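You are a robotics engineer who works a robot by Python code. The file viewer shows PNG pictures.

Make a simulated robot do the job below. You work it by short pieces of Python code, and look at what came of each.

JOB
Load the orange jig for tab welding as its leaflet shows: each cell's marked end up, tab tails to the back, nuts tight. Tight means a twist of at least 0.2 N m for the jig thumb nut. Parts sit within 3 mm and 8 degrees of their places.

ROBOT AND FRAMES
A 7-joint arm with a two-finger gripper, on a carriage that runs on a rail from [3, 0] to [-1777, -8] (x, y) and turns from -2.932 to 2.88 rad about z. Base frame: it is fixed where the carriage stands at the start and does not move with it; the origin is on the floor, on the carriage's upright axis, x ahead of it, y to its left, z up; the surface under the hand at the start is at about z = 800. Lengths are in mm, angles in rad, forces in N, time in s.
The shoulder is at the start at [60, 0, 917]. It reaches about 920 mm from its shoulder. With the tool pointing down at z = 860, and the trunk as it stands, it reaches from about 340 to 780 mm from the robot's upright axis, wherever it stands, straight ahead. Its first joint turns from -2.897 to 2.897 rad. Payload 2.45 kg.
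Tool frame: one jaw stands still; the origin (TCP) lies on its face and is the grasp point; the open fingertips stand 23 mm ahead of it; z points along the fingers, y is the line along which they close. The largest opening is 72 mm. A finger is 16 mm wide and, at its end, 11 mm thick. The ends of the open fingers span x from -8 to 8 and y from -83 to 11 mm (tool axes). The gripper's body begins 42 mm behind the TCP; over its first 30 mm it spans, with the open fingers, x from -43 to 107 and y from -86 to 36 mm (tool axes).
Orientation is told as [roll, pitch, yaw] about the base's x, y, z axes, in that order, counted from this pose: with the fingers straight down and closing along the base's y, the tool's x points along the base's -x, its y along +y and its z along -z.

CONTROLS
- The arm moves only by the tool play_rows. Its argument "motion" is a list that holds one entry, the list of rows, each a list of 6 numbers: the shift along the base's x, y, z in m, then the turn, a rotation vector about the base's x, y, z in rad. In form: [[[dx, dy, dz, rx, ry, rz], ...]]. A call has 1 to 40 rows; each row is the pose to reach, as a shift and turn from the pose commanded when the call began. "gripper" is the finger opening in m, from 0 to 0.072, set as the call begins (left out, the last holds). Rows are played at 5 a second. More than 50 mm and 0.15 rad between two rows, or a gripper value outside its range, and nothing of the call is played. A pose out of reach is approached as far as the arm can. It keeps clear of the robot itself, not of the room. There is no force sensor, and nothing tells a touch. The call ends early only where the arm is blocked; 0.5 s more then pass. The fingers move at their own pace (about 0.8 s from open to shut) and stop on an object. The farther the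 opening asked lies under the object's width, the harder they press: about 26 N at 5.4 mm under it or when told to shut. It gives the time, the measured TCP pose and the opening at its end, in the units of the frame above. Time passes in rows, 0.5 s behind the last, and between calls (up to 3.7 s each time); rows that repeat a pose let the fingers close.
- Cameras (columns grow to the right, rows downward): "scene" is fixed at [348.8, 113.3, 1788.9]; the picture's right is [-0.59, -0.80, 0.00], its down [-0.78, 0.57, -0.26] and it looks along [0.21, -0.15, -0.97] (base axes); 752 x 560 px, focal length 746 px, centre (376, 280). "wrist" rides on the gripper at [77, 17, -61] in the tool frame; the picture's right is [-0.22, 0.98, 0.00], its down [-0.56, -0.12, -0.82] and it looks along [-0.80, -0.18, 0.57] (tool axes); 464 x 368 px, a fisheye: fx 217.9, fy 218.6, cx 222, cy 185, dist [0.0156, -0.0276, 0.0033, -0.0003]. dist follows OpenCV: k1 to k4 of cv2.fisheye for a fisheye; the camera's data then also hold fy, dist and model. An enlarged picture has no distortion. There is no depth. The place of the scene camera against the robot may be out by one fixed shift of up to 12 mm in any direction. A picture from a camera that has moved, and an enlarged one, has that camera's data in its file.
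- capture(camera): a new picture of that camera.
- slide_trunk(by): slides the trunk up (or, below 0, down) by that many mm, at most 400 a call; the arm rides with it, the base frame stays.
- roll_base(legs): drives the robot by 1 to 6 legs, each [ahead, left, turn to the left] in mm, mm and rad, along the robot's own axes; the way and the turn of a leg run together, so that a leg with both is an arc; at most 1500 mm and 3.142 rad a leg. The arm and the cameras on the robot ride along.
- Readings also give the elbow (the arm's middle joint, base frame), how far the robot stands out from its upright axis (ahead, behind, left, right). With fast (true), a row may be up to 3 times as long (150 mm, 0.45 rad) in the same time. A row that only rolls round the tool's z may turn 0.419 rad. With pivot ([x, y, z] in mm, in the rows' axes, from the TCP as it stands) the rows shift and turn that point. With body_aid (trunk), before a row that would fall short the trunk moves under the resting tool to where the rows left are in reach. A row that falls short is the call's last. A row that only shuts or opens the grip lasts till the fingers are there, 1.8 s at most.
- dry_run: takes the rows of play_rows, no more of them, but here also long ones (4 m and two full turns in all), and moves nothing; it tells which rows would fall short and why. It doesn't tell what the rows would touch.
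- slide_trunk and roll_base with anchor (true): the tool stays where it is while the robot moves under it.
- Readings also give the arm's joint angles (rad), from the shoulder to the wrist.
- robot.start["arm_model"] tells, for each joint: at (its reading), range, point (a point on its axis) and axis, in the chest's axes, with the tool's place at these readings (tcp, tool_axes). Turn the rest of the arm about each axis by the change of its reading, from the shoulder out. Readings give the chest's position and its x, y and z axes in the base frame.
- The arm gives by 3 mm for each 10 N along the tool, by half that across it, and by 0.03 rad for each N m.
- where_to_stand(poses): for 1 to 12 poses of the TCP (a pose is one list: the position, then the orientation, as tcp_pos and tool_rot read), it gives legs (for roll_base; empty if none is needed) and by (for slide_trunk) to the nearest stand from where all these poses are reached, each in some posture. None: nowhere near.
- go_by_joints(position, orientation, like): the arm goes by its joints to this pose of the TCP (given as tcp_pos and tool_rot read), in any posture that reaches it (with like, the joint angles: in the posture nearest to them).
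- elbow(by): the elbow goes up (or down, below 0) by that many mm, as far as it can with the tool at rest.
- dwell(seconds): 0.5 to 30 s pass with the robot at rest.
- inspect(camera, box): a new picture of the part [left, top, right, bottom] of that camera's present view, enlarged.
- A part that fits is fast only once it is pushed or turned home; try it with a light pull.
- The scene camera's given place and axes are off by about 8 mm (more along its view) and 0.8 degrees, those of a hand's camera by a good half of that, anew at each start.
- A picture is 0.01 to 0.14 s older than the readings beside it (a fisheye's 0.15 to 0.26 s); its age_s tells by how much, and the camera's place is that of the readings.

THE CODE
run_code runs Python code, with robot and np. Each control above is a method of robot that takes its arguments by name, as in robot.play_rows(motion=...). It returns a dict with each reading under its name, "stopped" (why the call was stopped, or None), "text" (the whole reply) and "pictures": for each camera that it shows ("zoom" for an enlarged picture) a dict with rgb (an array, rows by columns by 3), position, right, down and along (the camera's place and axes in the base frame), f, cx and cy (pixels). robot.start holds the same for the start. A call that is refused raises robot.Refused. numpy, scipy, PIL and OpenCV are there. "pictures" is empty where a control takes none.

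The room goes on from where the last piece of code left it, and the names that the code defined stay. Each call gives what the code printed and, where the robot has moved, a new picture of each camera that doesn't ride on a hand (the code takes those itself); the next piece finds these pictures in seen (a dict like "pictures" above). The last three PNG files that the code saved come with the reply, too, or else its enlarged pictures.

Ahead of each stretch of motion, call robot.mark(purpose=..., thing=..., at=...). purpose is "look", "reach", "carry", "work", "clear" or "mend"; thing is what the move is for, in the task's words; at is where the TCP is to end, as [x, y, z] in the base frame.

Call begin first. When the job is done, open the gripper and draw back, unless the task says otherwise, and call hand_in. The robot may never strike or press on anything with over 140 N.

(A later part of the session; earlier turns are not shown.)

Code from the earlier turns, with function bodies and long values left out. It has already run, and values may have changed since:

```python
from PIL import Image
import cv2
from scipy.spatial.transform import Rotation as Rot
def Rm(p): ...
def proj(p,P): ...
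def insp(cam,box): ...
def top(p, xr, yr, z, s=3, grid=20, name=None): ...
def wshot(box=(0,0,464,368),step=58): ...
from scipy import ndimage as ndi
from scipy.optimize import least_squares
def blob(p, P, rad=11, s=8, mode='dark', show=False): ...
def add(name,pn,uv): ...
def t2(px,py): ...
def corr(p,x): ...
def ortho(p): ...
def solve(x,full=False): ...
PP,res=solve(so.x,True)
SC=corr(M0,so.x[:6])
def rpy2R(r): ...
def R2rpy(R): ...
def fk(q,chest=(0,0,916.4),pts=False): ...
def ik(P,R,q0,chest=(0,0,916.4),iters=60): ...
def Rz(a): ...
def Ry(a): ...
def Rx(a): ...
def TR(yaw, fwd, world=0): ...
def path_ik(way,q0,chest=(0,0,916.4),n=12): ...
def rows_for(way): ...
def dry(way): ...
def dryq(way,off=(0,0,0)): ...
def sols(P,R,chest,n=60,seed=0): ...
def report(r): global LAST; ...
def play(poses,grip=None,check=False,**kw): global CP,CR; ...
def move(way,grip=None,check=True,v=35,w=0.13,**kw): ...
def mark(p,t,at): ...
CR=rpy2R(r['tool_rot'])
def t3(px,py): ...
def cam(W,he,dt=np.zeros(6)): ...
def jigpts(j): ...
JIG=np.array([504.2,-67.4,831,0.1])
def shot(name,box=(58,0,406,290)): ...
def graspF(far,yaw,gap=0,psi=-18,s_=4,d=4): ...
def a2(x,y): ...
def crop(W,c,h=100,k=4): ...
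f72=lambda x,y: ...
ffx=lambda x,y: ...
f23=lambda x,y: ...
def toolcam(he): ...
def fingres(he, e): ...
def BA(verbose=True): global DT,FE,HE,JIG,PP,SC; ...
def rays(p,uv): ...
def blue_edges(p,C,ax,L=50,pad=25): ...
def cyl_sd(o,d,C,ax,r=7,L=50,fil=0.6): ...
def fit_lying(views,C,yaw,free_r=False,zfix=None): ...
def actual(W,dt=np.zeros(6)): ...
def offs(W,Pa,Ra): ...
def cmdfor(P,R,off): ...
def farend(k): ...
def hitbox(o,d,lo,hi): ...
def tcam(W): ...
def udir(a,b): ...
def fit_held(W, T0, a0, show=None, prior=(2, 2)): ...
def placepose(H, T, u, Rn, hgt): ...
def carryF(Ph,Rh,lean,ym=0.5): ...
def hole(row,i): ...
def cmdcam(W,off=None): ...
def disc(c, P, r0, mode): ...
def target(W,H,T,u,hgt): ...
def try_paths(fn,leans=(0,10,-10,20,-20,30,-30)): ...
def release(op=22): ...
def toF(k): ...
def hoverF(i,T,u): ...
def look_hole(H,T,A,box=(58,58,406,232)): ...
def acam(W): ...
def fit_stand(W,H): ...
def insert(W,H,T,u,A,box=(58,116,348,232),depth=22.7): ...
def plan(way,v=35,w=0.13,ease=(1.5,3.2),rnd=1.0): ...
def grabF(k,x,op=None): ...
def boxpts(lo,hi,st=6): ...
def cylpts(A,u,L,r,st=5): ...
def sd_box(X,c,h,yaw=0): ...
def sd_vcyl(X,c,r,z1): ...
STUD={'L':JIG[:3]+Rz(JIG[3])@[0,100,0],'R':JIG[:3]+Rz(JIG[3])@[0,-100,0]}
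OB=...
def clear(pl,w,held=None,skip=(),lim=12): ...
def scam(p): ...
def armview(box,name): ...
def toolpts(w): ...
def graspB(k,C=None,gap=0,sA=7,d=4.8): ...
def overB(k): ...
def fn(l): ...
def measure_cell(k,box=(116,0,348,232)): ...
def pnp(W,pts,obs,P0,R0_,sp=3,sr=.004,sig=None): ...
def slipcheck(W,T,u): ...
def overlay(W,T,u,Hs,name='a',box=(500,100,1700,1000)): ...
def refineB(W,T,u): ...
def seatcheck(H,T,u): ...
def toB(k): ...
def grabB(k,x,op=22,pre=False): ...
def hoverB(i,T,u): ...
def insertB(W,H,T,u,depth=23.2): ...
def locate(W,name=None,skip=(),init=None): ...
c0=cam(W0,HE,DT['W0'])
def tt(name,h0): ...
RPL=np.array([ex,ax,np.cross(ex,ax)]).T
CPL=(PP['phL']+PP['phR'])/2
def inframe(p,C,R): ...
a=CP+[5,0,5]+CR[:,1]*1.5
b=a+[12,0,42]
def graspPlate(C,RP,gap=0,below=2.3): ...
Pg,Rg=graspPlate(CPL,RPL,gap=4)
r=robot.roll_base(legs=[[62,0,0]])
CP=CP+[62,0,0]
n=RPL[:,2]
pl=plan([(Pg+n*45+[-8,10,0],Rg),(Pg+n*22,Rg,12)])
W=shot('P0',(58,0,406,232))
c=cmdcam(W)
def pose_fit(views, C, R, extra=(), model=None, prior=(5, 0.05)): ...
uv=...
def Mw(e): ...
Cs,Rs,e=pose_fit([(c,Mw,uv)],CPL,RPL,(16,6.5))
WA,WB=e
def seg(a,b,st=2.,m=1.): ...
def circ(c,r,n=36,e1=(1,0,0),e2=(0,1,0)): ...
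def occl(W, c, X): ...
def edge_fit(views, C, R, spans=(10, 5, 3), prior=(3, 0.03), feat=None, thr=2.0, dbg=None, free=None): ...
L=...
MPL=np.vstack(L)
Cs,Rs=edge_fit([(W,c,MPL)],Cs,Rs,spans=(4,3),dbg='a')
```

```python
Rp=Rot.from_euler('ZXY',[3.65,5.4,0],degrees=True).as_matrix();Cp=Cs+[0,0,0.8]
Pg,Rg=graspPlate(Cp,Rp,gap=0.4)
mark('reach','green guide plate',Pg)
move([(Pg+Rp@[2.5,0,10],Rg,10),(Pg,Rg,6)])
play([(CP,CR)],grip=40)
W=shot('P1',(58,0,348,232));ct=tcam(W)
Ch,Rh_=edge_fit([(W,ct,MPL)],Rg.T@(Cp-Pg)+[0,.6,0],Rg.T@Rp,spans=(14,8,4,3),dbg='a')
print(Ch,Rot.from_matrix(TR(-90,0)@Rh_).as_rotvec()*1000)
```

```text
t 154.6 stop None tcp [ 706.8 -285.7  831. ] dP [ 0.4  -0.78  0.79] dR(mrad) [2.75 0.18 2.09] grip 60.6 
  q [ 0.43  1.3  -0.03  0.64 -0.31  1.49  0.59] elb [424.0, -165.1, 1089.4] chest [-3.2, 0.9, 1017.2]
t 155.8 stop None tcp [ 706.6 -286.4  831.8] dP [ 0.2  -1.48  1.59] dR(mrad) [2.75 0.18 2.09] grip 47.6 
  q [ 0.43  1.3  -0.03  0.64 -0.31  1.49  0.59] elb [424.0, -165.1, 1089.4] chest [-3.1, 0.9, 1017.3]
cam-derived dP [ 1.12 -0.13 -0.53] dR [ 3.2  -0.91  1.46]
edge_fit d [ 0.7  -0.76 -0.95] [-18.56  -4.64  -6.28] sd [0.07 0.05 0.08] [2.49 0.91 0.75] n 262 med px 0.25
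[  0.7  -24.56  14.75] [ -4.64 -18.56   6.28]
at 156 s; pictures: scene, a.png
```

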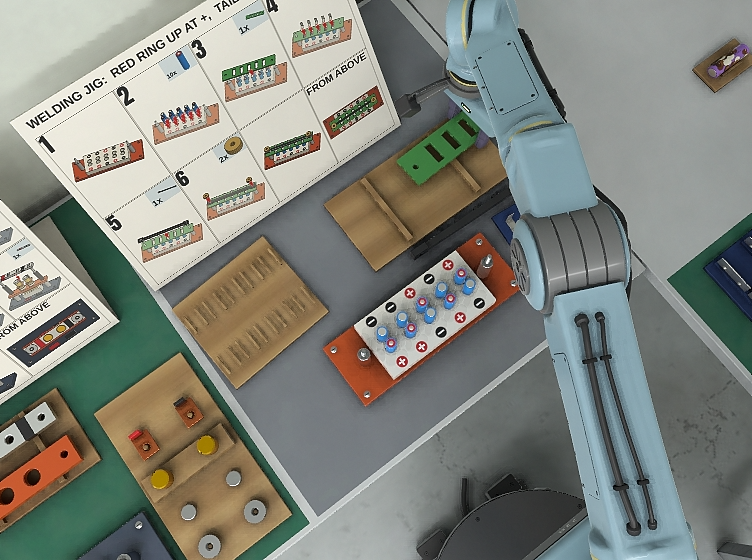

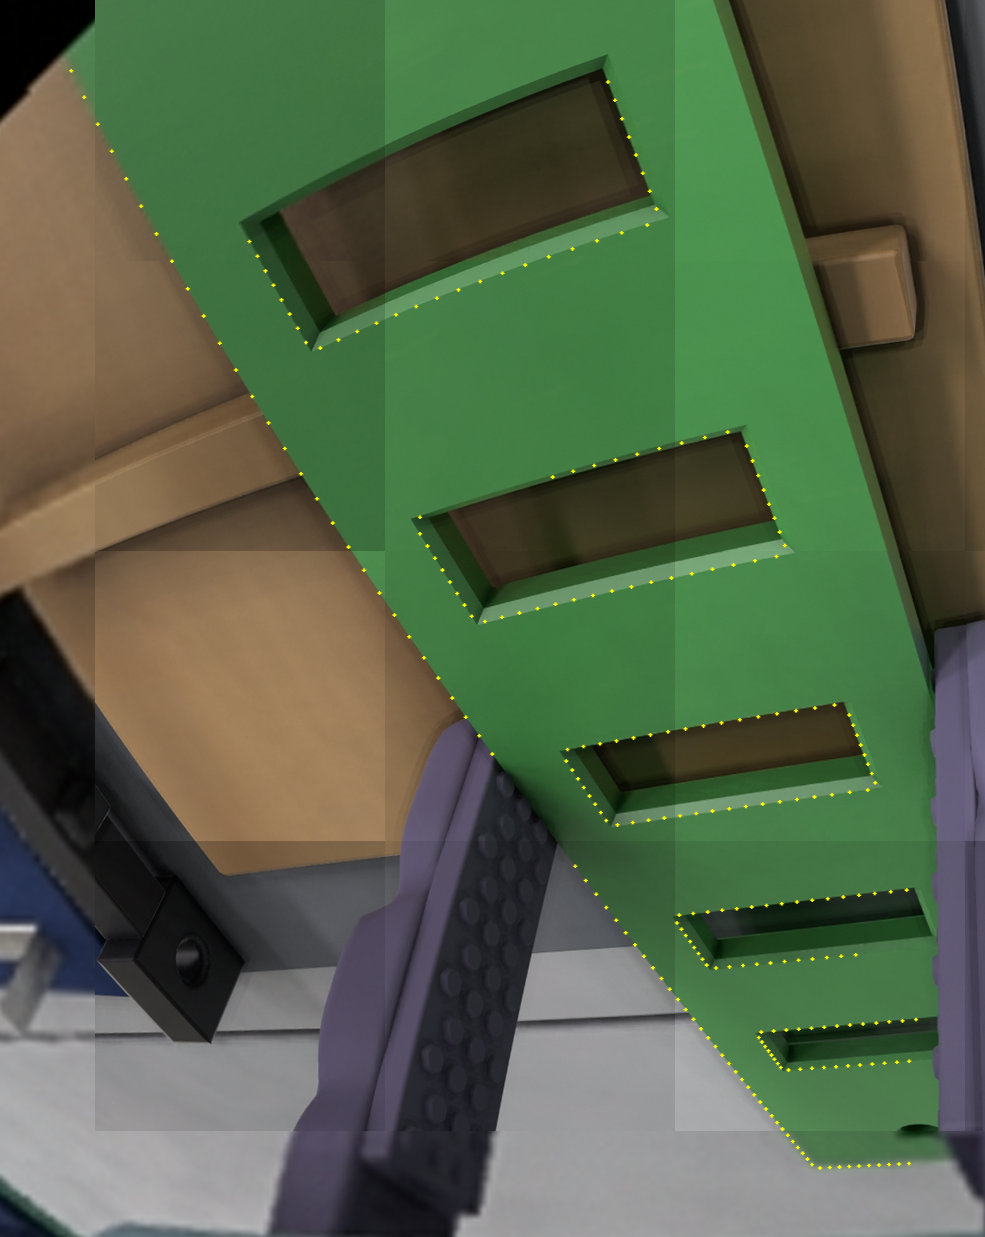

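```python
def objpose(C,R,Ch,Rh):  # tool pose that puts the held frame at C,R
    Rt=R@Rh.T;return C-Rt@Ch,Rt
RJ=Rz(JIG[3]);CJ=np.array([JIG[0],JIG[1],0])
Pt,Rt=objpose(CJ+[0,0,894],RJ,Ch,Rh_)
held=Ch+boxpts([-24,-114,-5],[24,114,0],4)@Rh_.T
pl=plan([(CP+[-3,0,35],CR,18),(np.array([610,-165,930]),Rt),(Pt+[3,-3,20],Rt),(Pt,Rt,8)]);o=clear(pl,48,held,skip=('plate',))
mark('carry','green guide plate',Pt-[0,0,28.5]);play(pl,check=True)
OB.pop('plate')
W=shot('P2',(58,0,406,232));Pa,Ra=locate(W)
Ch,Rh_=edge_fit([(W,tcam(W),MPL)],Ch,Rh_,spans=(14,8,4,3),dbg='b')
def holes_err(Pa,Ra,Ch,Rh,zb=-5):
    for k,y in(('L',100),('R',-100)): print(k,Pa+Ra@(Ch+Rh@[0,y,zb])-np.r_[STUD[k][:2],884.5])
    print('tilt',Rot.from_matrix(Ra@Rh@RJ.T).as_rotvec()*1000)
holes_err(Pa,Ra,Ch,Rh_)
Image.fromarray(W['rgb'][0:1160,290:2030]).save('a.png')
print(PP['studL'],PP['studR'],STUD)
```

```text
clearance {('fing', 'table'): (7.8, 0), ('fing', 'wood'): (-5.4, 0), ('held', 'table'): (1.2, 0), ('held', 'posts'): (4.5, 14), ('held', 'wood'): (-3.0, 0)} rows 15
t 159.0 stop None tcp [524.8 -67.6 908. ] dP [ 0.04  0.68 -0.29] dR(mrad) [ 7.42  2.41 -4.4 ] grip 47.6 
  q [ 0.1   0.59 -0.07  1.93 -0.12  0.74  1.17] elb [316.4, -28.9, 1331.6] chest [-2.5, 0.4, 1016.9]
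cam-derived dP [ 0.53 -0.22 -0.63] dR [ 4.18  0.08 -2.85]
locate {'mb1': 0.1, 'mb2': 0.2, 'mb3': 0.1, 'sc1': 0.9} 
  off [-0.67 -0.06  0.13] [ 3.84  0.87 -2.2 ] sd [0.31 0.21 0.42] [3.52 3.95 1.63]
edge_fit d [-0.58 -0.2   0.53] [ 9.35 -1.31 -0.55] sd [0.05 0.04 0.07] [2.29 0.99 0.84] n 255 med px 0.28
L [-0.78 -0.51  4.39]
R [-1.09 -0.51  3.87]
tilt [ 2.56 10.22 -1.56]
[499.63  32.91 884.38] [ 500.48 -167.52  884.58] {'L': array([499.38,  32.51, 831.75]), 'R': array([ 500.48, -167.49,  831.75])}
at 159 s; pictures: scene, b.png, a.png
```

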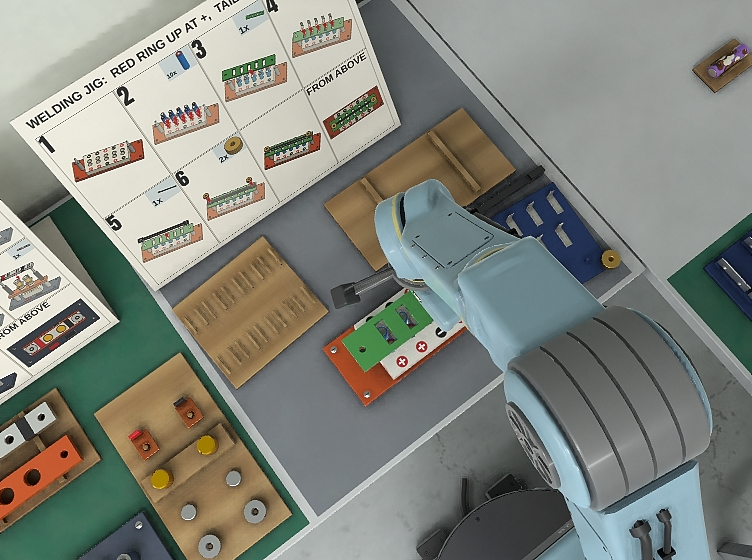

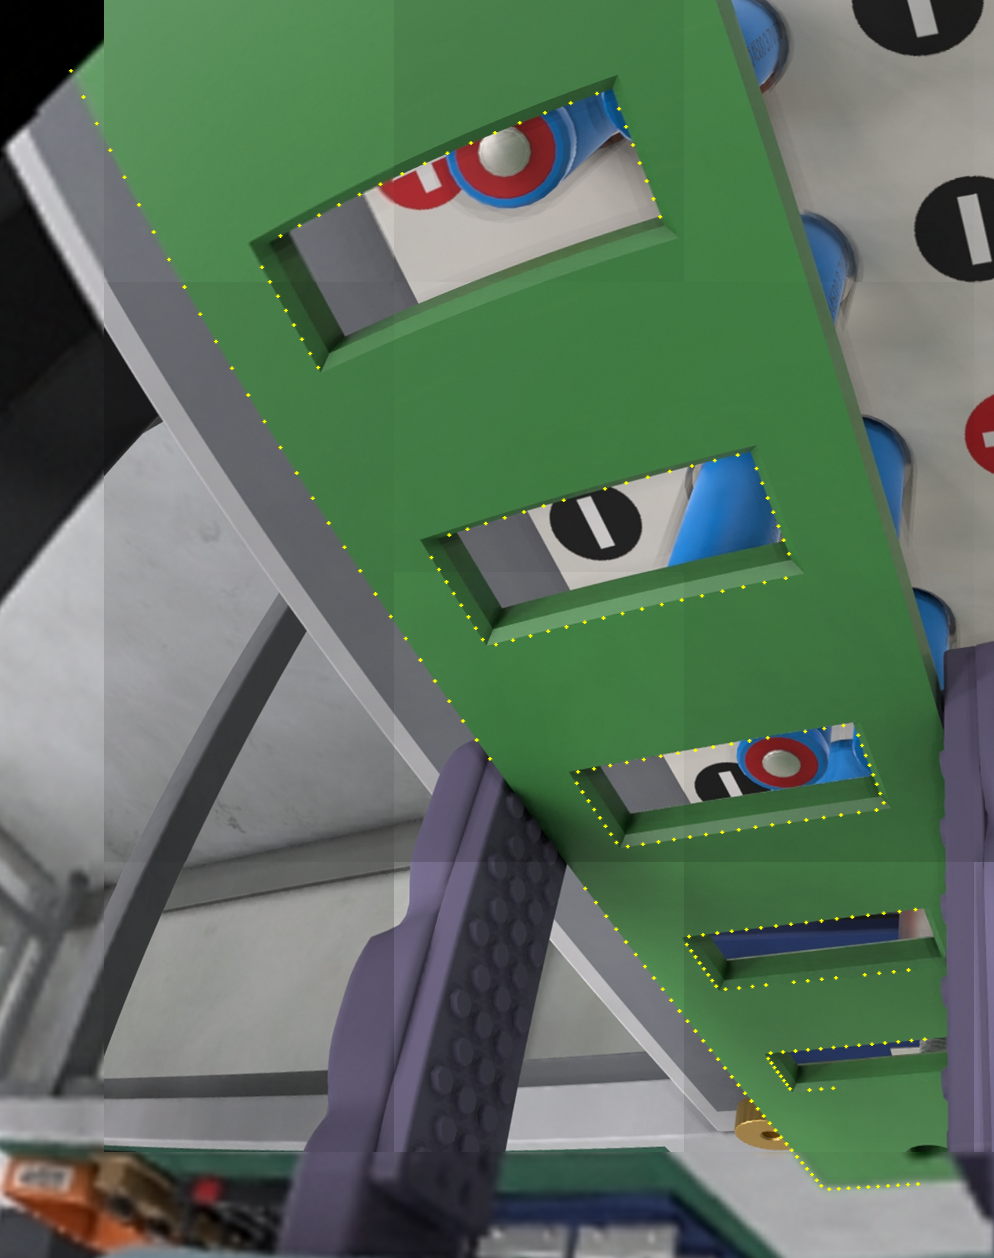

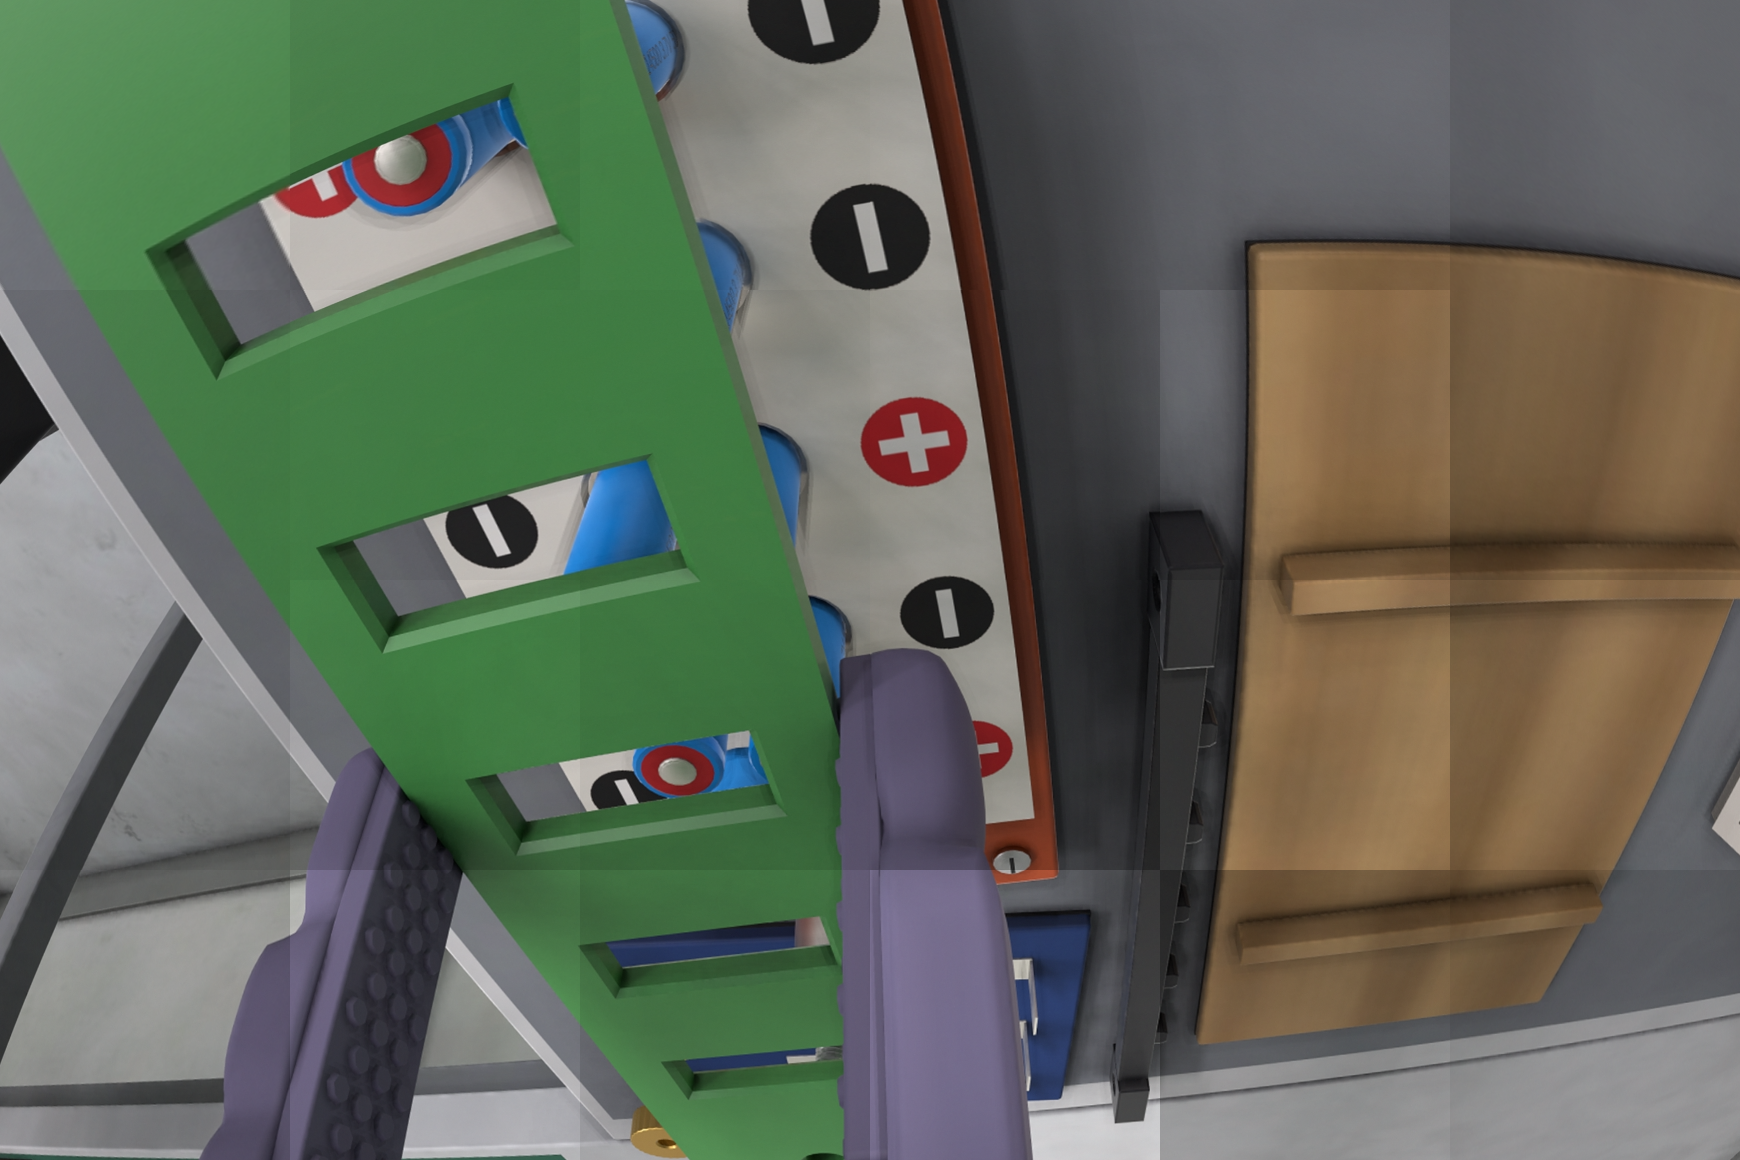

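```python
uv=np.array([a2(*q) for q in[(145,250),(513,84),(574,243),(217,379),(316,548),(652,455),(700,579),(384,652),(465,779),(752,731),(786,816),(517,854),(579,945),(823,917),(616,997),(662,1063),(690,1098)]])
Mm=np.array([(-WA,64+WB,0),(WA,64+WB,0),(WA,64-WB,0),(-WA,64-WB,0),(-WA,32+WB,0),(WA,32+WB,0),(WA,32-WB,0),(-WA,32-WB,0),(-WA,WB,0),(WA,WB,0),(WA,-WB,0),(-WA,-WB,0),(-WA,-32+WB,0),(WA,-32+WB,0),(-WA,-32-WB,0),(-WA,-64+WB,0),(-WA,-64-WB,0)])
C2,R2,_=pose_fit([(tcam(W),Mm,uv)],Ch,Rh_);holes_err(Pa,Ra,C2,R2)
z=scam(insp('scene',[315,300,440,393]))
im=top(z,(465,535),(-15,55),893.6,s=14,grid=5)
cv2.circle(im,(int((55-STUD['L'][1])*14),int((535-STUD['L'][0])*14)),int(4.4*14),(255,0,0),1);Image.fromarray(im).save('a.png')
```

```text
pose_fit rms 0.99 d [ 0.94  0.82 -0.89] [1.76 5.74 3.47] extra []
L [0.41 0.44 5.84]
R [-0.62  0.45  4.19]
tilt [ 8.25 11.99 -5.1 ]
at 159 s; pictures: a.png
```

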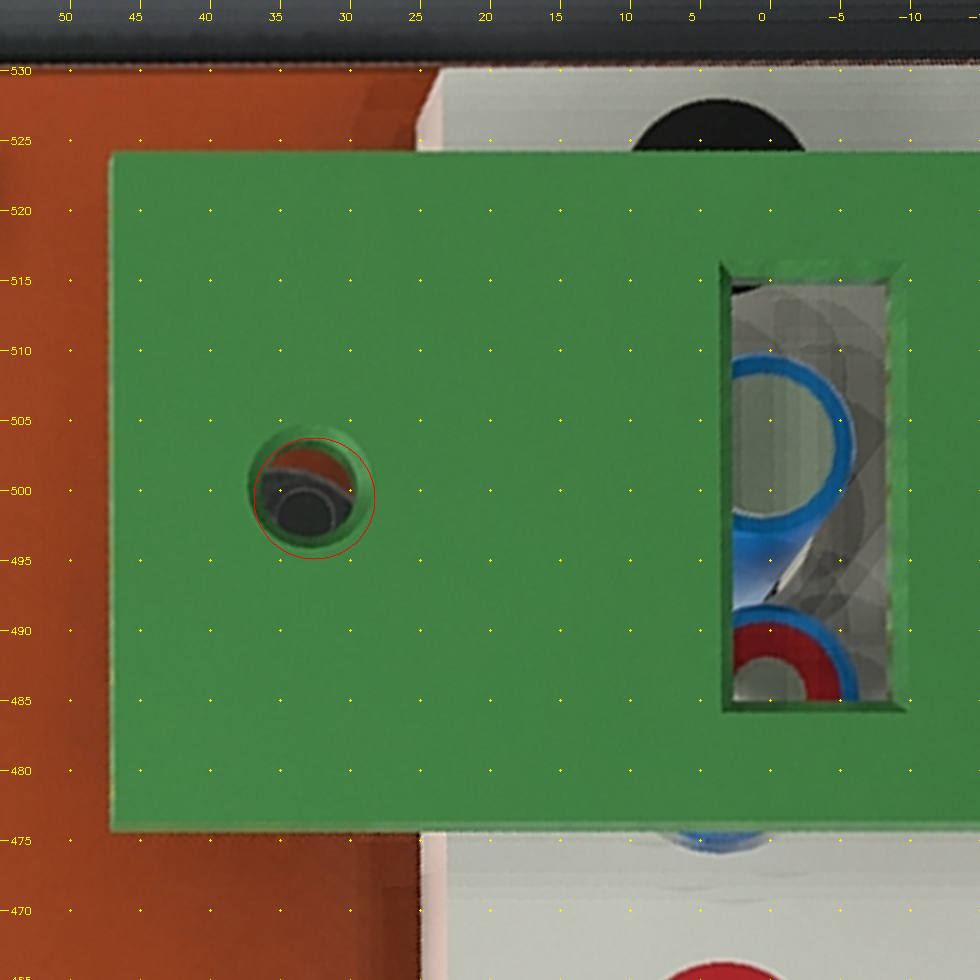

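```python
Ch,Rh_=C2,R2
off=offs(W,Pa,Ra)
P1,Rt=cmdfor(*objpose(CJ+[0,0,891],RJ,Ch,Rh_),off)
move([(P1,Rt,2.5),(P1-[0,0,8],Rt,3)],check=False)
z=scam(insp('scene',[315,300,440,393]))
top(z,(465,535),(-15,55),883,s=10,grid=5,name='a')
W=shot('P3',(58,0,348,232));Pa,Ra=locate(W)
im=W['rgb'].copy()
for q in proj(tcam(W),Ch+Mm@Rh_.T): cv2.circle(im,(int(round(q[0])),int(round(q[1]))),2,(255,255,0),-1)
Image.fromarray(im[0:1250,290:1500]).save('b.png');holes_err(Pa,Ra,Ch,Rh_)
```

```text
t 160.5 stop None tcp [524.7 -69.5 896.3] dP [ 0.05 -1.06 -0.77] dR(mrad) [ 4.65  3.43 -0.57] grip 47.6 
  q [ 0.1   0.61 -0.07  1.95 -0.11  0.69  1.18] elb [319.0, -28.7, 1325.8] chest [-2.5, 0.4, 1016.9]
cam-derived dP [ 2.16 -1.38 -0.11] dR [ 5.54 -0.47 -2.11]
locate {'mb1': 0.0, 'mb2': 0.0} 
  off [0.09 0.26 0.47] [ 2.5   0.72 -1.06] sd [0.27 0.28 0.52] [3.98 3.98 2.58]
L [ 0.64  0.27 -6.3 ]
R [ 0.87  0.27 -6.04]
tilt [-1.34 -0.15  1.15]
at 161 s; pictures: scene, a.png, b.png
```

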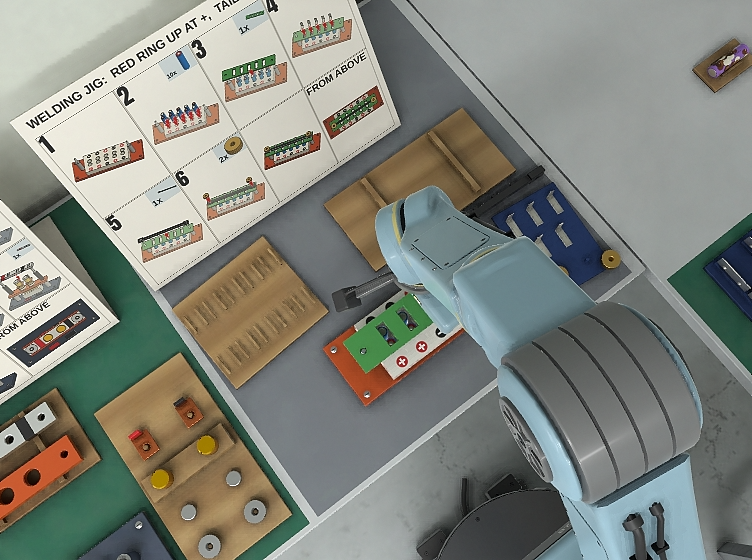

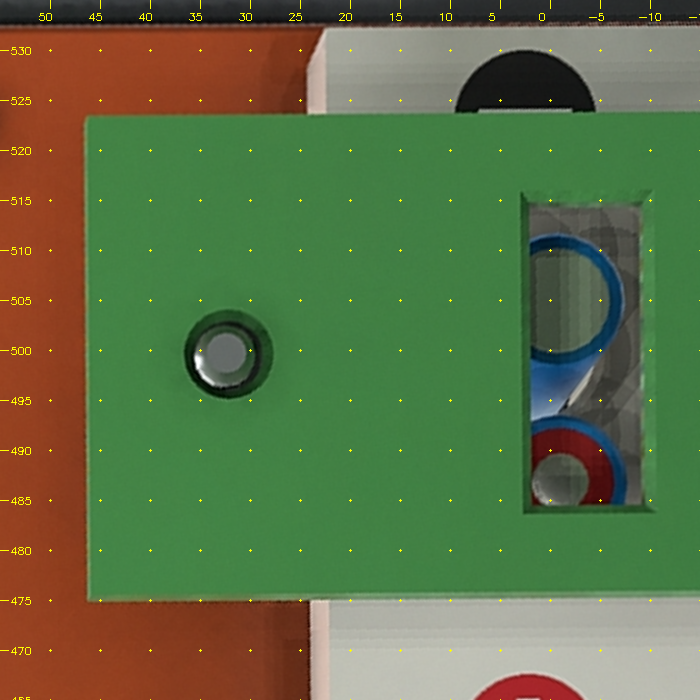

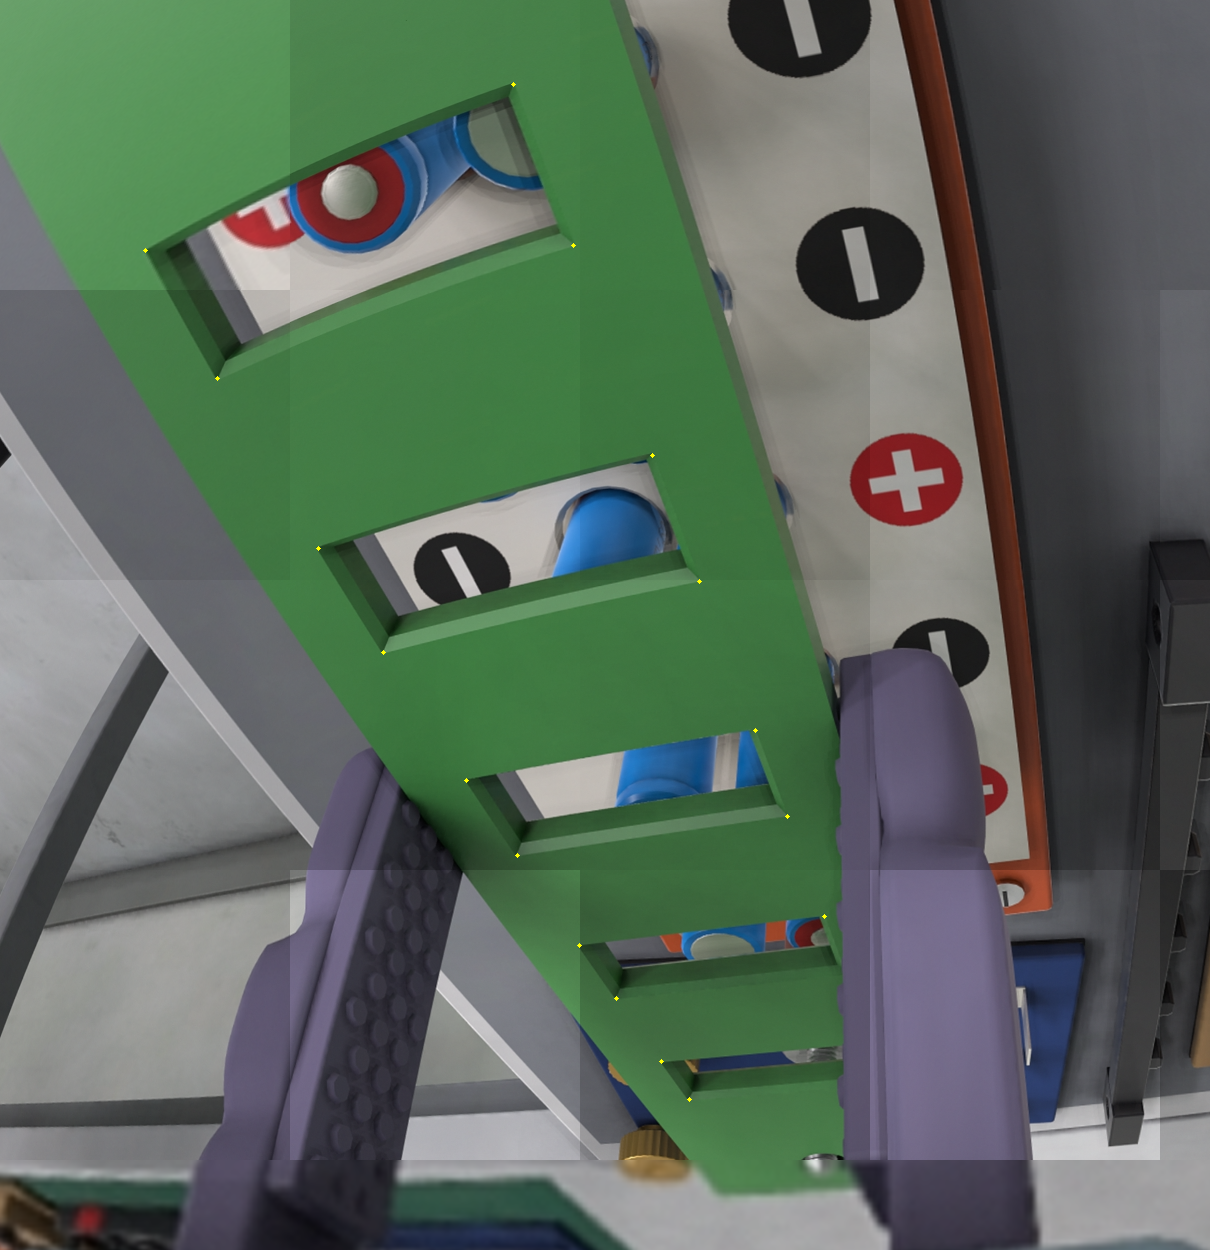

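```python
move([(CP-[0.4,0,18.3],CR,7)],check=False)
W=shot('P4',(58,0,348,232));Pa,Ra=locate(W);print('plate top z at holes',[(Pa+Ra@(Ch+Rh_@[0,y,0])).round(2) for y in(100,-100)])
im=W['rgb'].copy()
for q in proj(tcam(W),Ch+Mm@Rh_.T): cv2.circle(im,(int(round(q[0])),int(round(q[1]))),2,(255,255,0),-1)
Image.fromarray(im[0:1350,290:1500]).save('b.png')
Image.fromarray(np.hstack([top(p,(455,565),(-335,-225),805.2,s=7,grid=10) for p in(SC,c0)])).save('a.png')
```

```text
t 162.0 stop None tcp [523.9 -69.2 879.1] dP [-0.35 -0.76  0.33] dR(mrad) [ 7.66  1.43 -3.57] grip 47.6 
  q [ 0.1   0.64 -0.07  1.96 -0.09  0.64  1.19] elb [332.4, -28.3, 1318.8] chest [-2.7, 0.4, 1016.9]
cam-derived dP [ 0.58 -0.57 -0.  ] dR [ 5.88  1.45 -1.57]
locate {'mb1': 0.1, 'mb2': 0.1} 
  off [-0.82  0.15  0.61] [ 3.29  0.78 -2.25] sd [0.2  0.23 0.43] [3.99 3.99 2.42]
plate top z at holes [array([498.83,  32.71, 865.12]), array([ 499.93, -167.28,  865.23])]
at 162 s; pictures: scene, b.png, a.png
```

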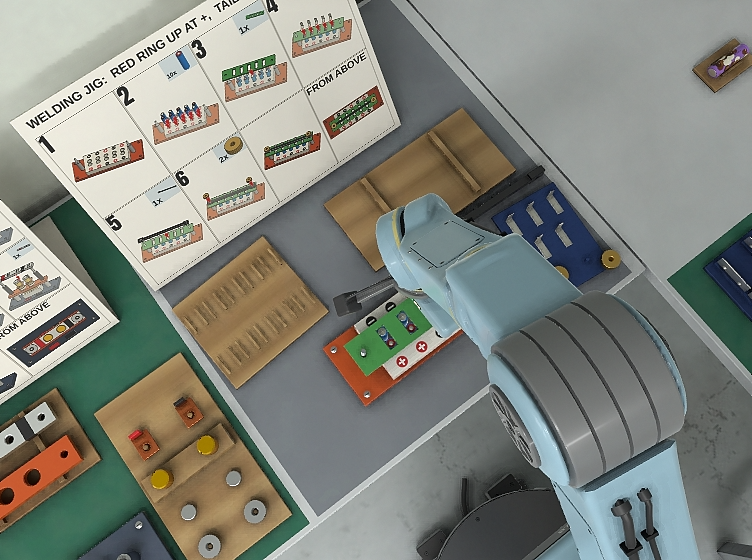

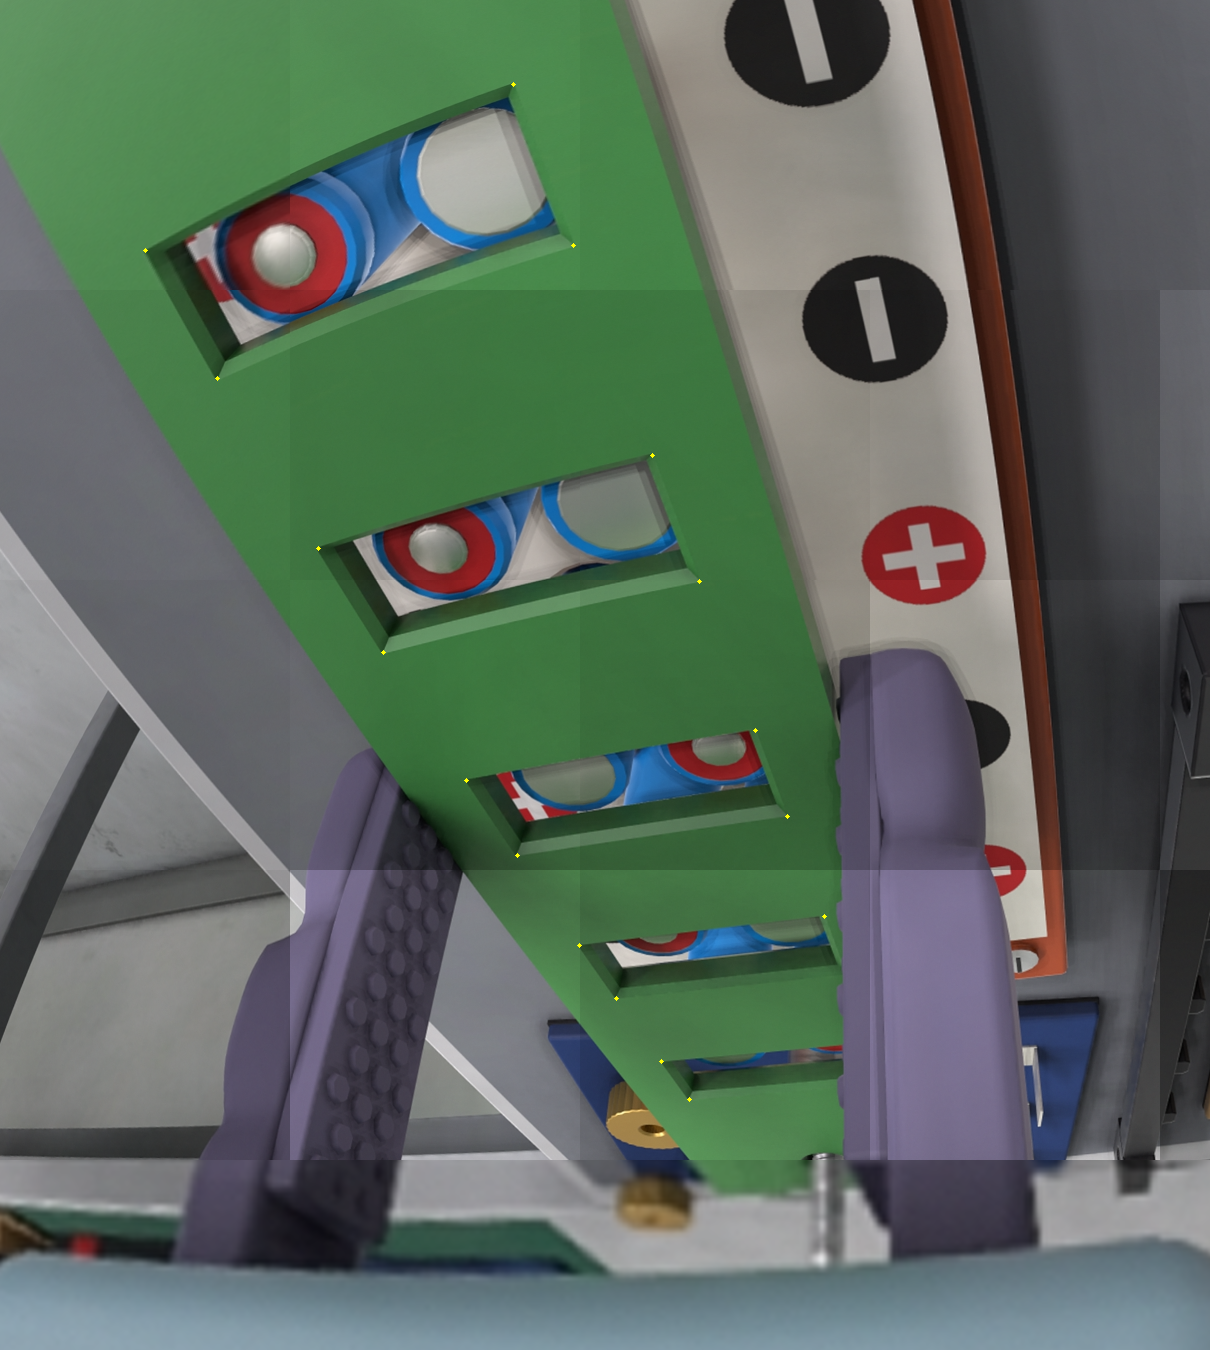

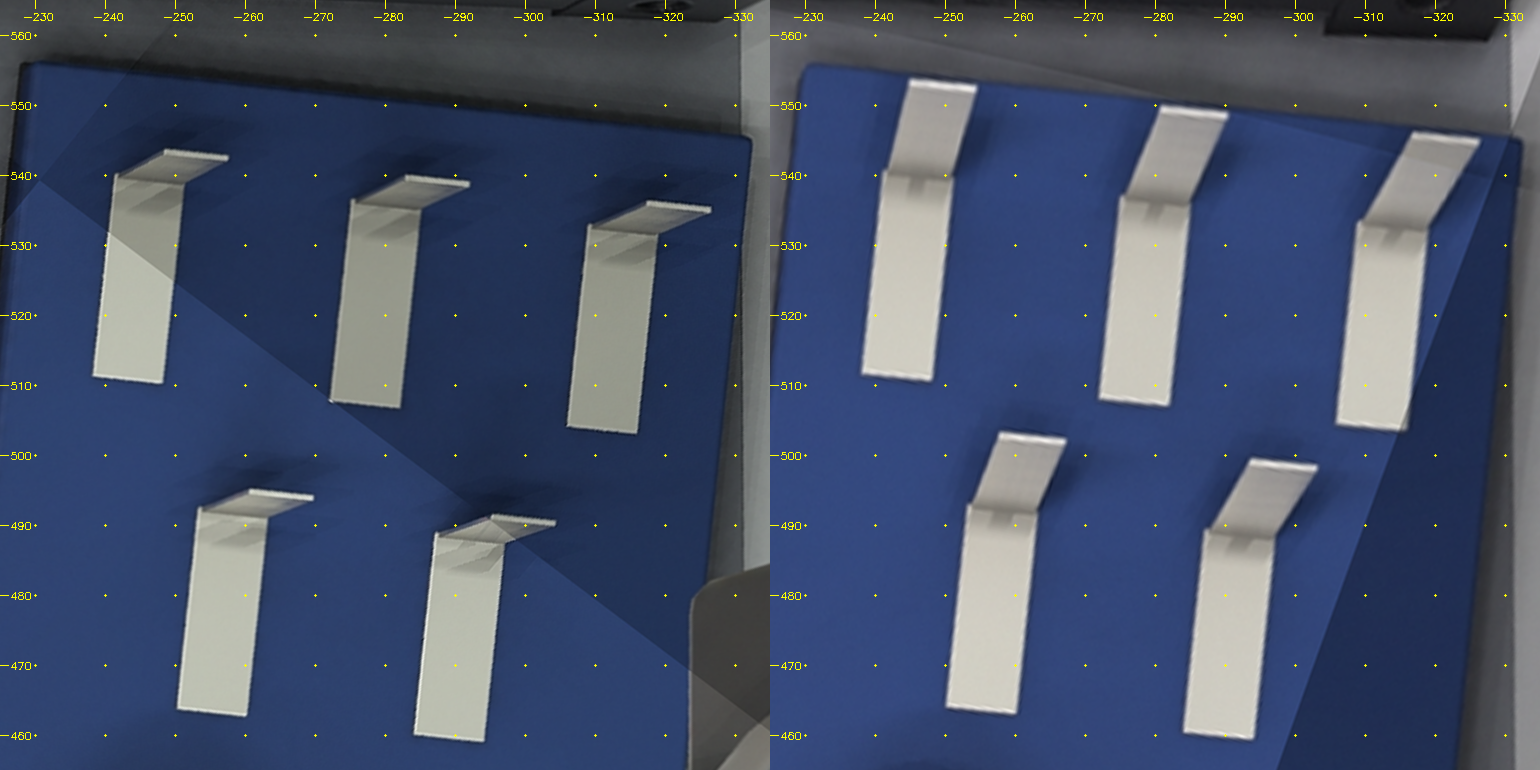

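```python
TH=19.3
MT=np.vstack([seg((-29,5,0),(0,5,0),1,1.5),seg((-29,-5,0),(0,-5,0),1,1.5),seg((-29,-5,0),(-29,5,0),.7,1)])
MTtail_top=np.vstack([seg((0,-4.5,TH),(0,4.5,TH),.8,1)])
TAB={}
for i,p in enumerate([(539.5,-246.5),(536,-280.1),(532.3,-314),(492,-258.3),(488.3,-292.1)]):
    C,R=edge_fit([(None,SC,np.vstack([MT,MTtail_top])),(None,c0,np.vstack([MT,MTtail_top]))],np.array([*p,805.2]),Rz(-6.3),spans=(4,3),prior=(1,.01))
    TAB[i]=(C,Rz(Rot.from_matrix(R).as_euler('ZXY',degrees=True)[0]));print(C,Rot.from_matrix(R).as_euler('ZXY',degrees=True))
OB['gplate']=lambda X:sd_box(X,CJ+[0,0,862.7],[24,114,2.5],JIG[3])
TT=12
def graspTab(C,Rb,gap=0,dep=9):
    R=Rb@Rx(TT)@TR(-90,0);return C+Rb@[gap,0,TH-dep]-R@[0,0,23],R
mark('clear','green guide plate',CP+[2,0,12]);play([(CP,CR)],grip=56)
P,R=graspTab(*TAB[0],gap=2.5);P=P+[0,0,15]
pl=plan([(CP+[2.5,0,5],CR,6),(CP+[3,0,30],CR,25),(np.array([535,-215,912]),R),(P+[0,0,30],R),(P,R,12)]);o=clear(pl,56,lim=25)
```

```text
edge_fit d [-0.05  0.49  0.82] [-19.78  -0.5    1.43] sd [0.12 0.13 0.36] [29.67  7.69  5.09] n 150 med px 0.08
[ 539.45 -246.01  806.02] [-6.22 -1.12 -0.15]
edge_fit d [-0.04  0.27  0.79] [-24.59  -5.22   4.93] sd [0.16 0.18 0.47] [27.05 12.8   6.63] n 150 med px 0.2
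[ 535.96 -279.83  805.99] [-6.02 -1.37 -0.45]
edge_fit d [0.04 0.33 0.71] [-30.32  -2.31   4.87] sd [0.16 0.25 0.57] [24.25  9.4   6.51] n 150 med px 0.18
[ 532.34 -313.67  805.91] [-6.03 -1.71 -0.32]
edge_fit d [-0.    0.32  0.75] [-29.47  -4.34   4.73] sd [0.13 0.15 0.41] [28.54 10.5   5.81] n 150 med px 0.08
[ 492.   -257.98  805.95] [-6.04 -1.65 -0.43]
edge_fit d [0.06 0.27 0.64] [-31.32   1.21   4.39] sd [0.12 0.2  0.49] [24.85  7.7   5.75] n 150 med px 0.03
[ 488.36 -291.83  805.84] [-6.05 -1.79 -0.12]
t 162.6 stop None tcp [524.5 -67.2 878.6] dP [ 0.25  1.24 -0.17] dR(mrad) [ 7.66  3.42 -5.57] grip 55.2 
  q [ 0.1   0.65 -0.07  1.96 -0.09  0.64  1.19] elb [329.6, -28.2, 1316.6] chest [-2.5, 0.4, 1016.8]
clearance {('fing', 'holder'): (24.5, 0), ('fing', 'posts'): (19.7, 6), ('fing', 'bar'): (15.8, 12), ('fing', 'blue'): (3.7, 12), ('fing', 'cells'): (8.7, 0), ('fing', 'gplate'): (0.5, 0)} rows 13
at 163 s; pictures: scene
```

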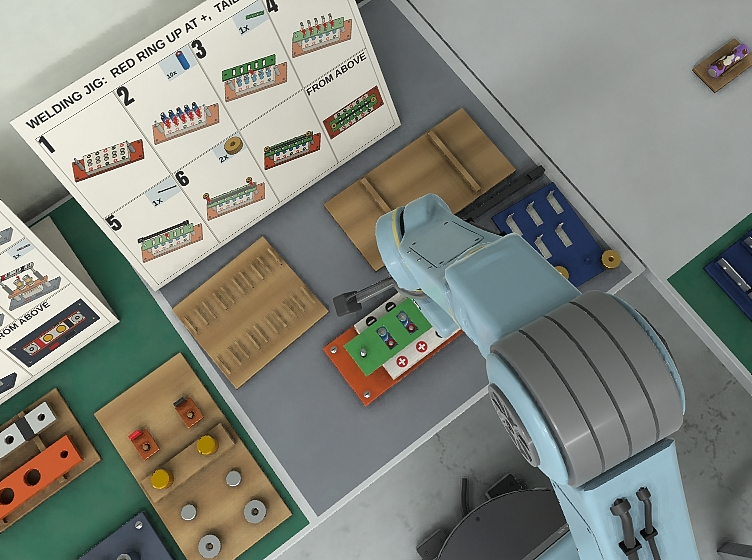

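```python
TH=19.2
for i in TAB: TAB[i]=(np.r_[TAB[i][0][:2]+[0,-.25],805.6],Rz(-6.1))
P,R=graspTab(*TAB[0],gap=2.5);P=P+[0,0,15]
mark('reach','tab',P-[0,0,15])
play(plan([(CP+[2.5,0,5],CR,6),(CP+[4,-15,40],CR,25)],ease=(1.5,1)))
pl=plan([(np.array([535,-205,920]),R),(P+[0,0,30],R),(P,R,12)],ease=(1,3.2));o=clear(pl,24,lim=25)
play(pl,grip=10,check=True)
def measure_tab(i):
    W=shot('t',(116,0,348,174));c=cmdcam(W);C,Rb=TAB[i]
    top(inframe(c,C,Rb),(-40,15),(-25,20),0,s=12,grid=5,name='b')
    Image.fromarray(W['rgb'][200:1000,650:1650]).save('a.png')
    return W,c
W,c=measure_tab(0)
```

```text
t 163.8 stop None tcp [528.2 -83.7 917.5] dP [-0.05 -0.26 -1.27] dR(mrad) [ 7.66  3.43 -3.57] grip 55.2 
  q [ 0.12  0.58 -0.08  1.92 -0.13  0.77  1.13] elb [312.2, -33.1, 1336.1] chest [-2.6, 0.4, 1016.8]
clearance {('fing', 'posts'): (10.9, 3), ('fing', 'bar'): (15.4, 9), ('fing', 'blue'): (3.1, 9)} rows 10
t 166.0 stop None tcp [ 541.6 -252.2  853.1] dP [ 0.17 -0.92 -0.2 ] dR(mrad) [-0.64 -1.9   0.85] grip 9.7 
  q [ 0.57  0.84  0.04  1.62 -0.01  0.91  0.72] elb [333.8, -173.9, 1259.6] chest [-3.4, 0.1, 1017.9]
cam-derived dP [ 0.39 -1.73 -0.75] dR [-1.41 -2.62  1.25]
at 166 s; pictures: scene, b.png, a.png
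```

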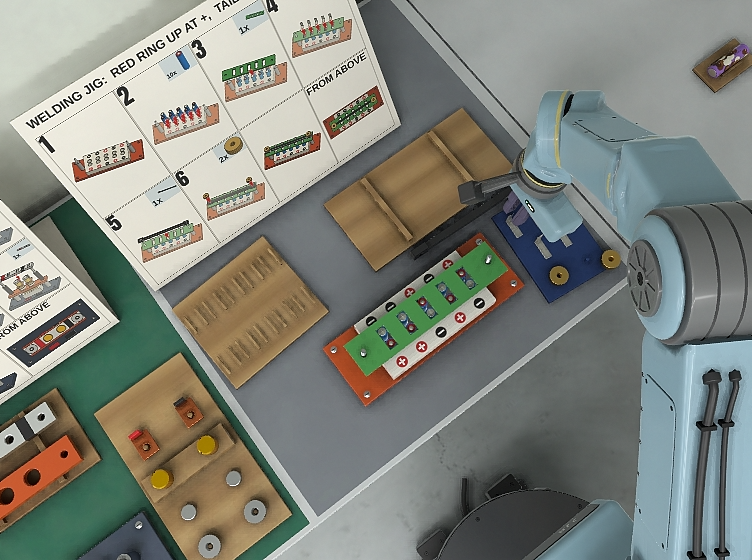

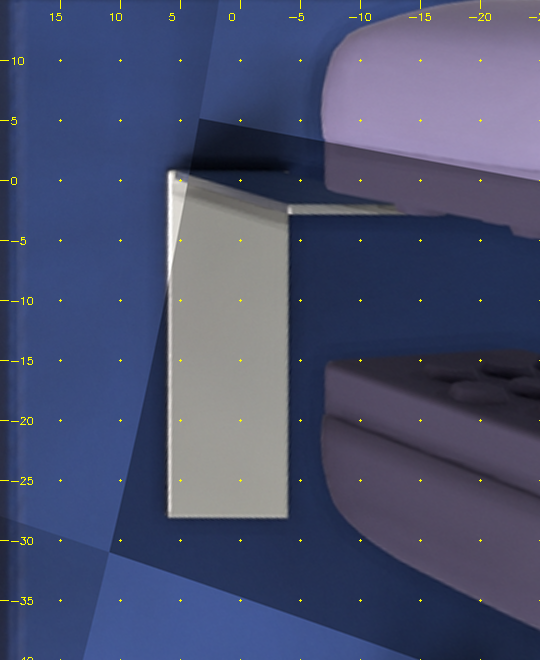

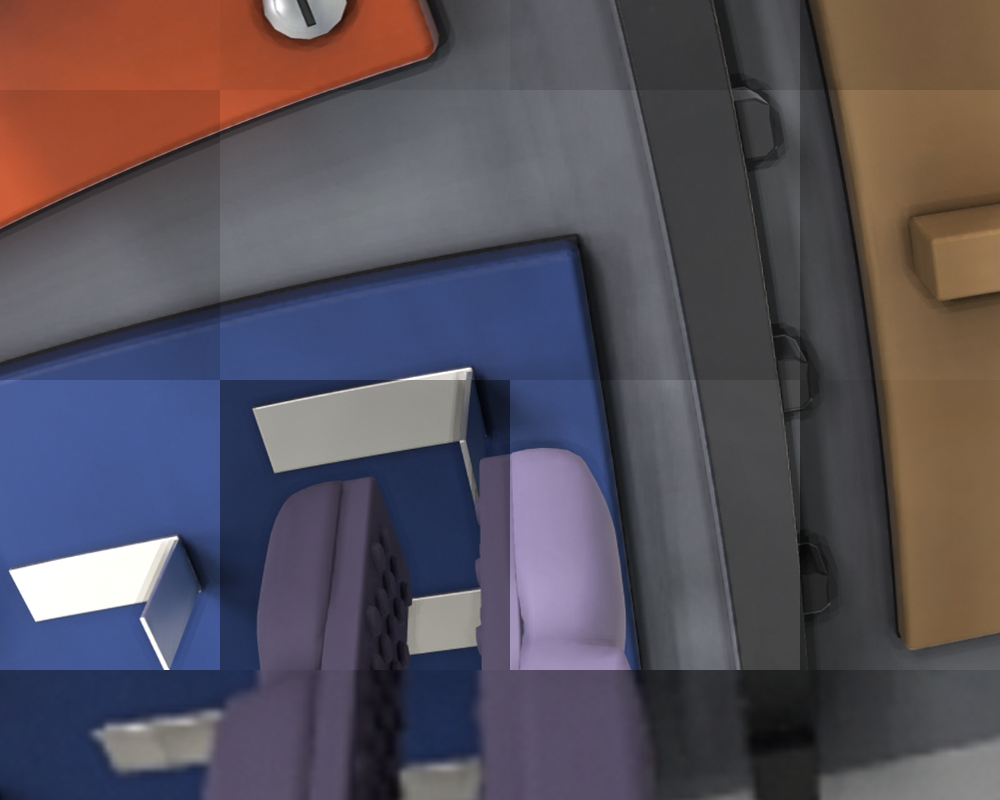

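```python
MTW=np.vstack([seg((-29,5,-.6),(0,5,-.6),1,1.5),seg((-29,-5,0),(-5,-5,0),1,1.5),seg((-29,-5,0),(-29,5,0),.4,.8),seg((0,4.5,0),(0,4.5,4),.4,.5),seg((-.7,-4.5,TH),(-.7,4.5,TH),.5,.8)])
fR=lambda p:np.log(p[...,:1]+15)*60
def fit_tab(W,c,i):
    C,Rb=TAB[i];C2,R2=edge_fit([(W,c,MTW)],C,Rb,spans=(14,8,4,3),prior=(2,.002),feat=fR,dbg='b')
    print('tab seen',Rb.T@(C2-C),Rot.from_matrix(R2@Rb.T).as_rotvec()*1000);return C2,R2
C2,R2=fit_tab(W,c,0)
```

```text
edge_fit d [ 0.7   0.42 -0.76] [ 0.4   6.45 -6.1 ] sd [0.23 0.31 0.68] [2.51 5.8  5.54] n 84 med px 0.23
tab seen [ 0.65  0.49 -0.76] [ 0.4   6.45 -6.1 ]
at 166 s; pictures: b.png
```

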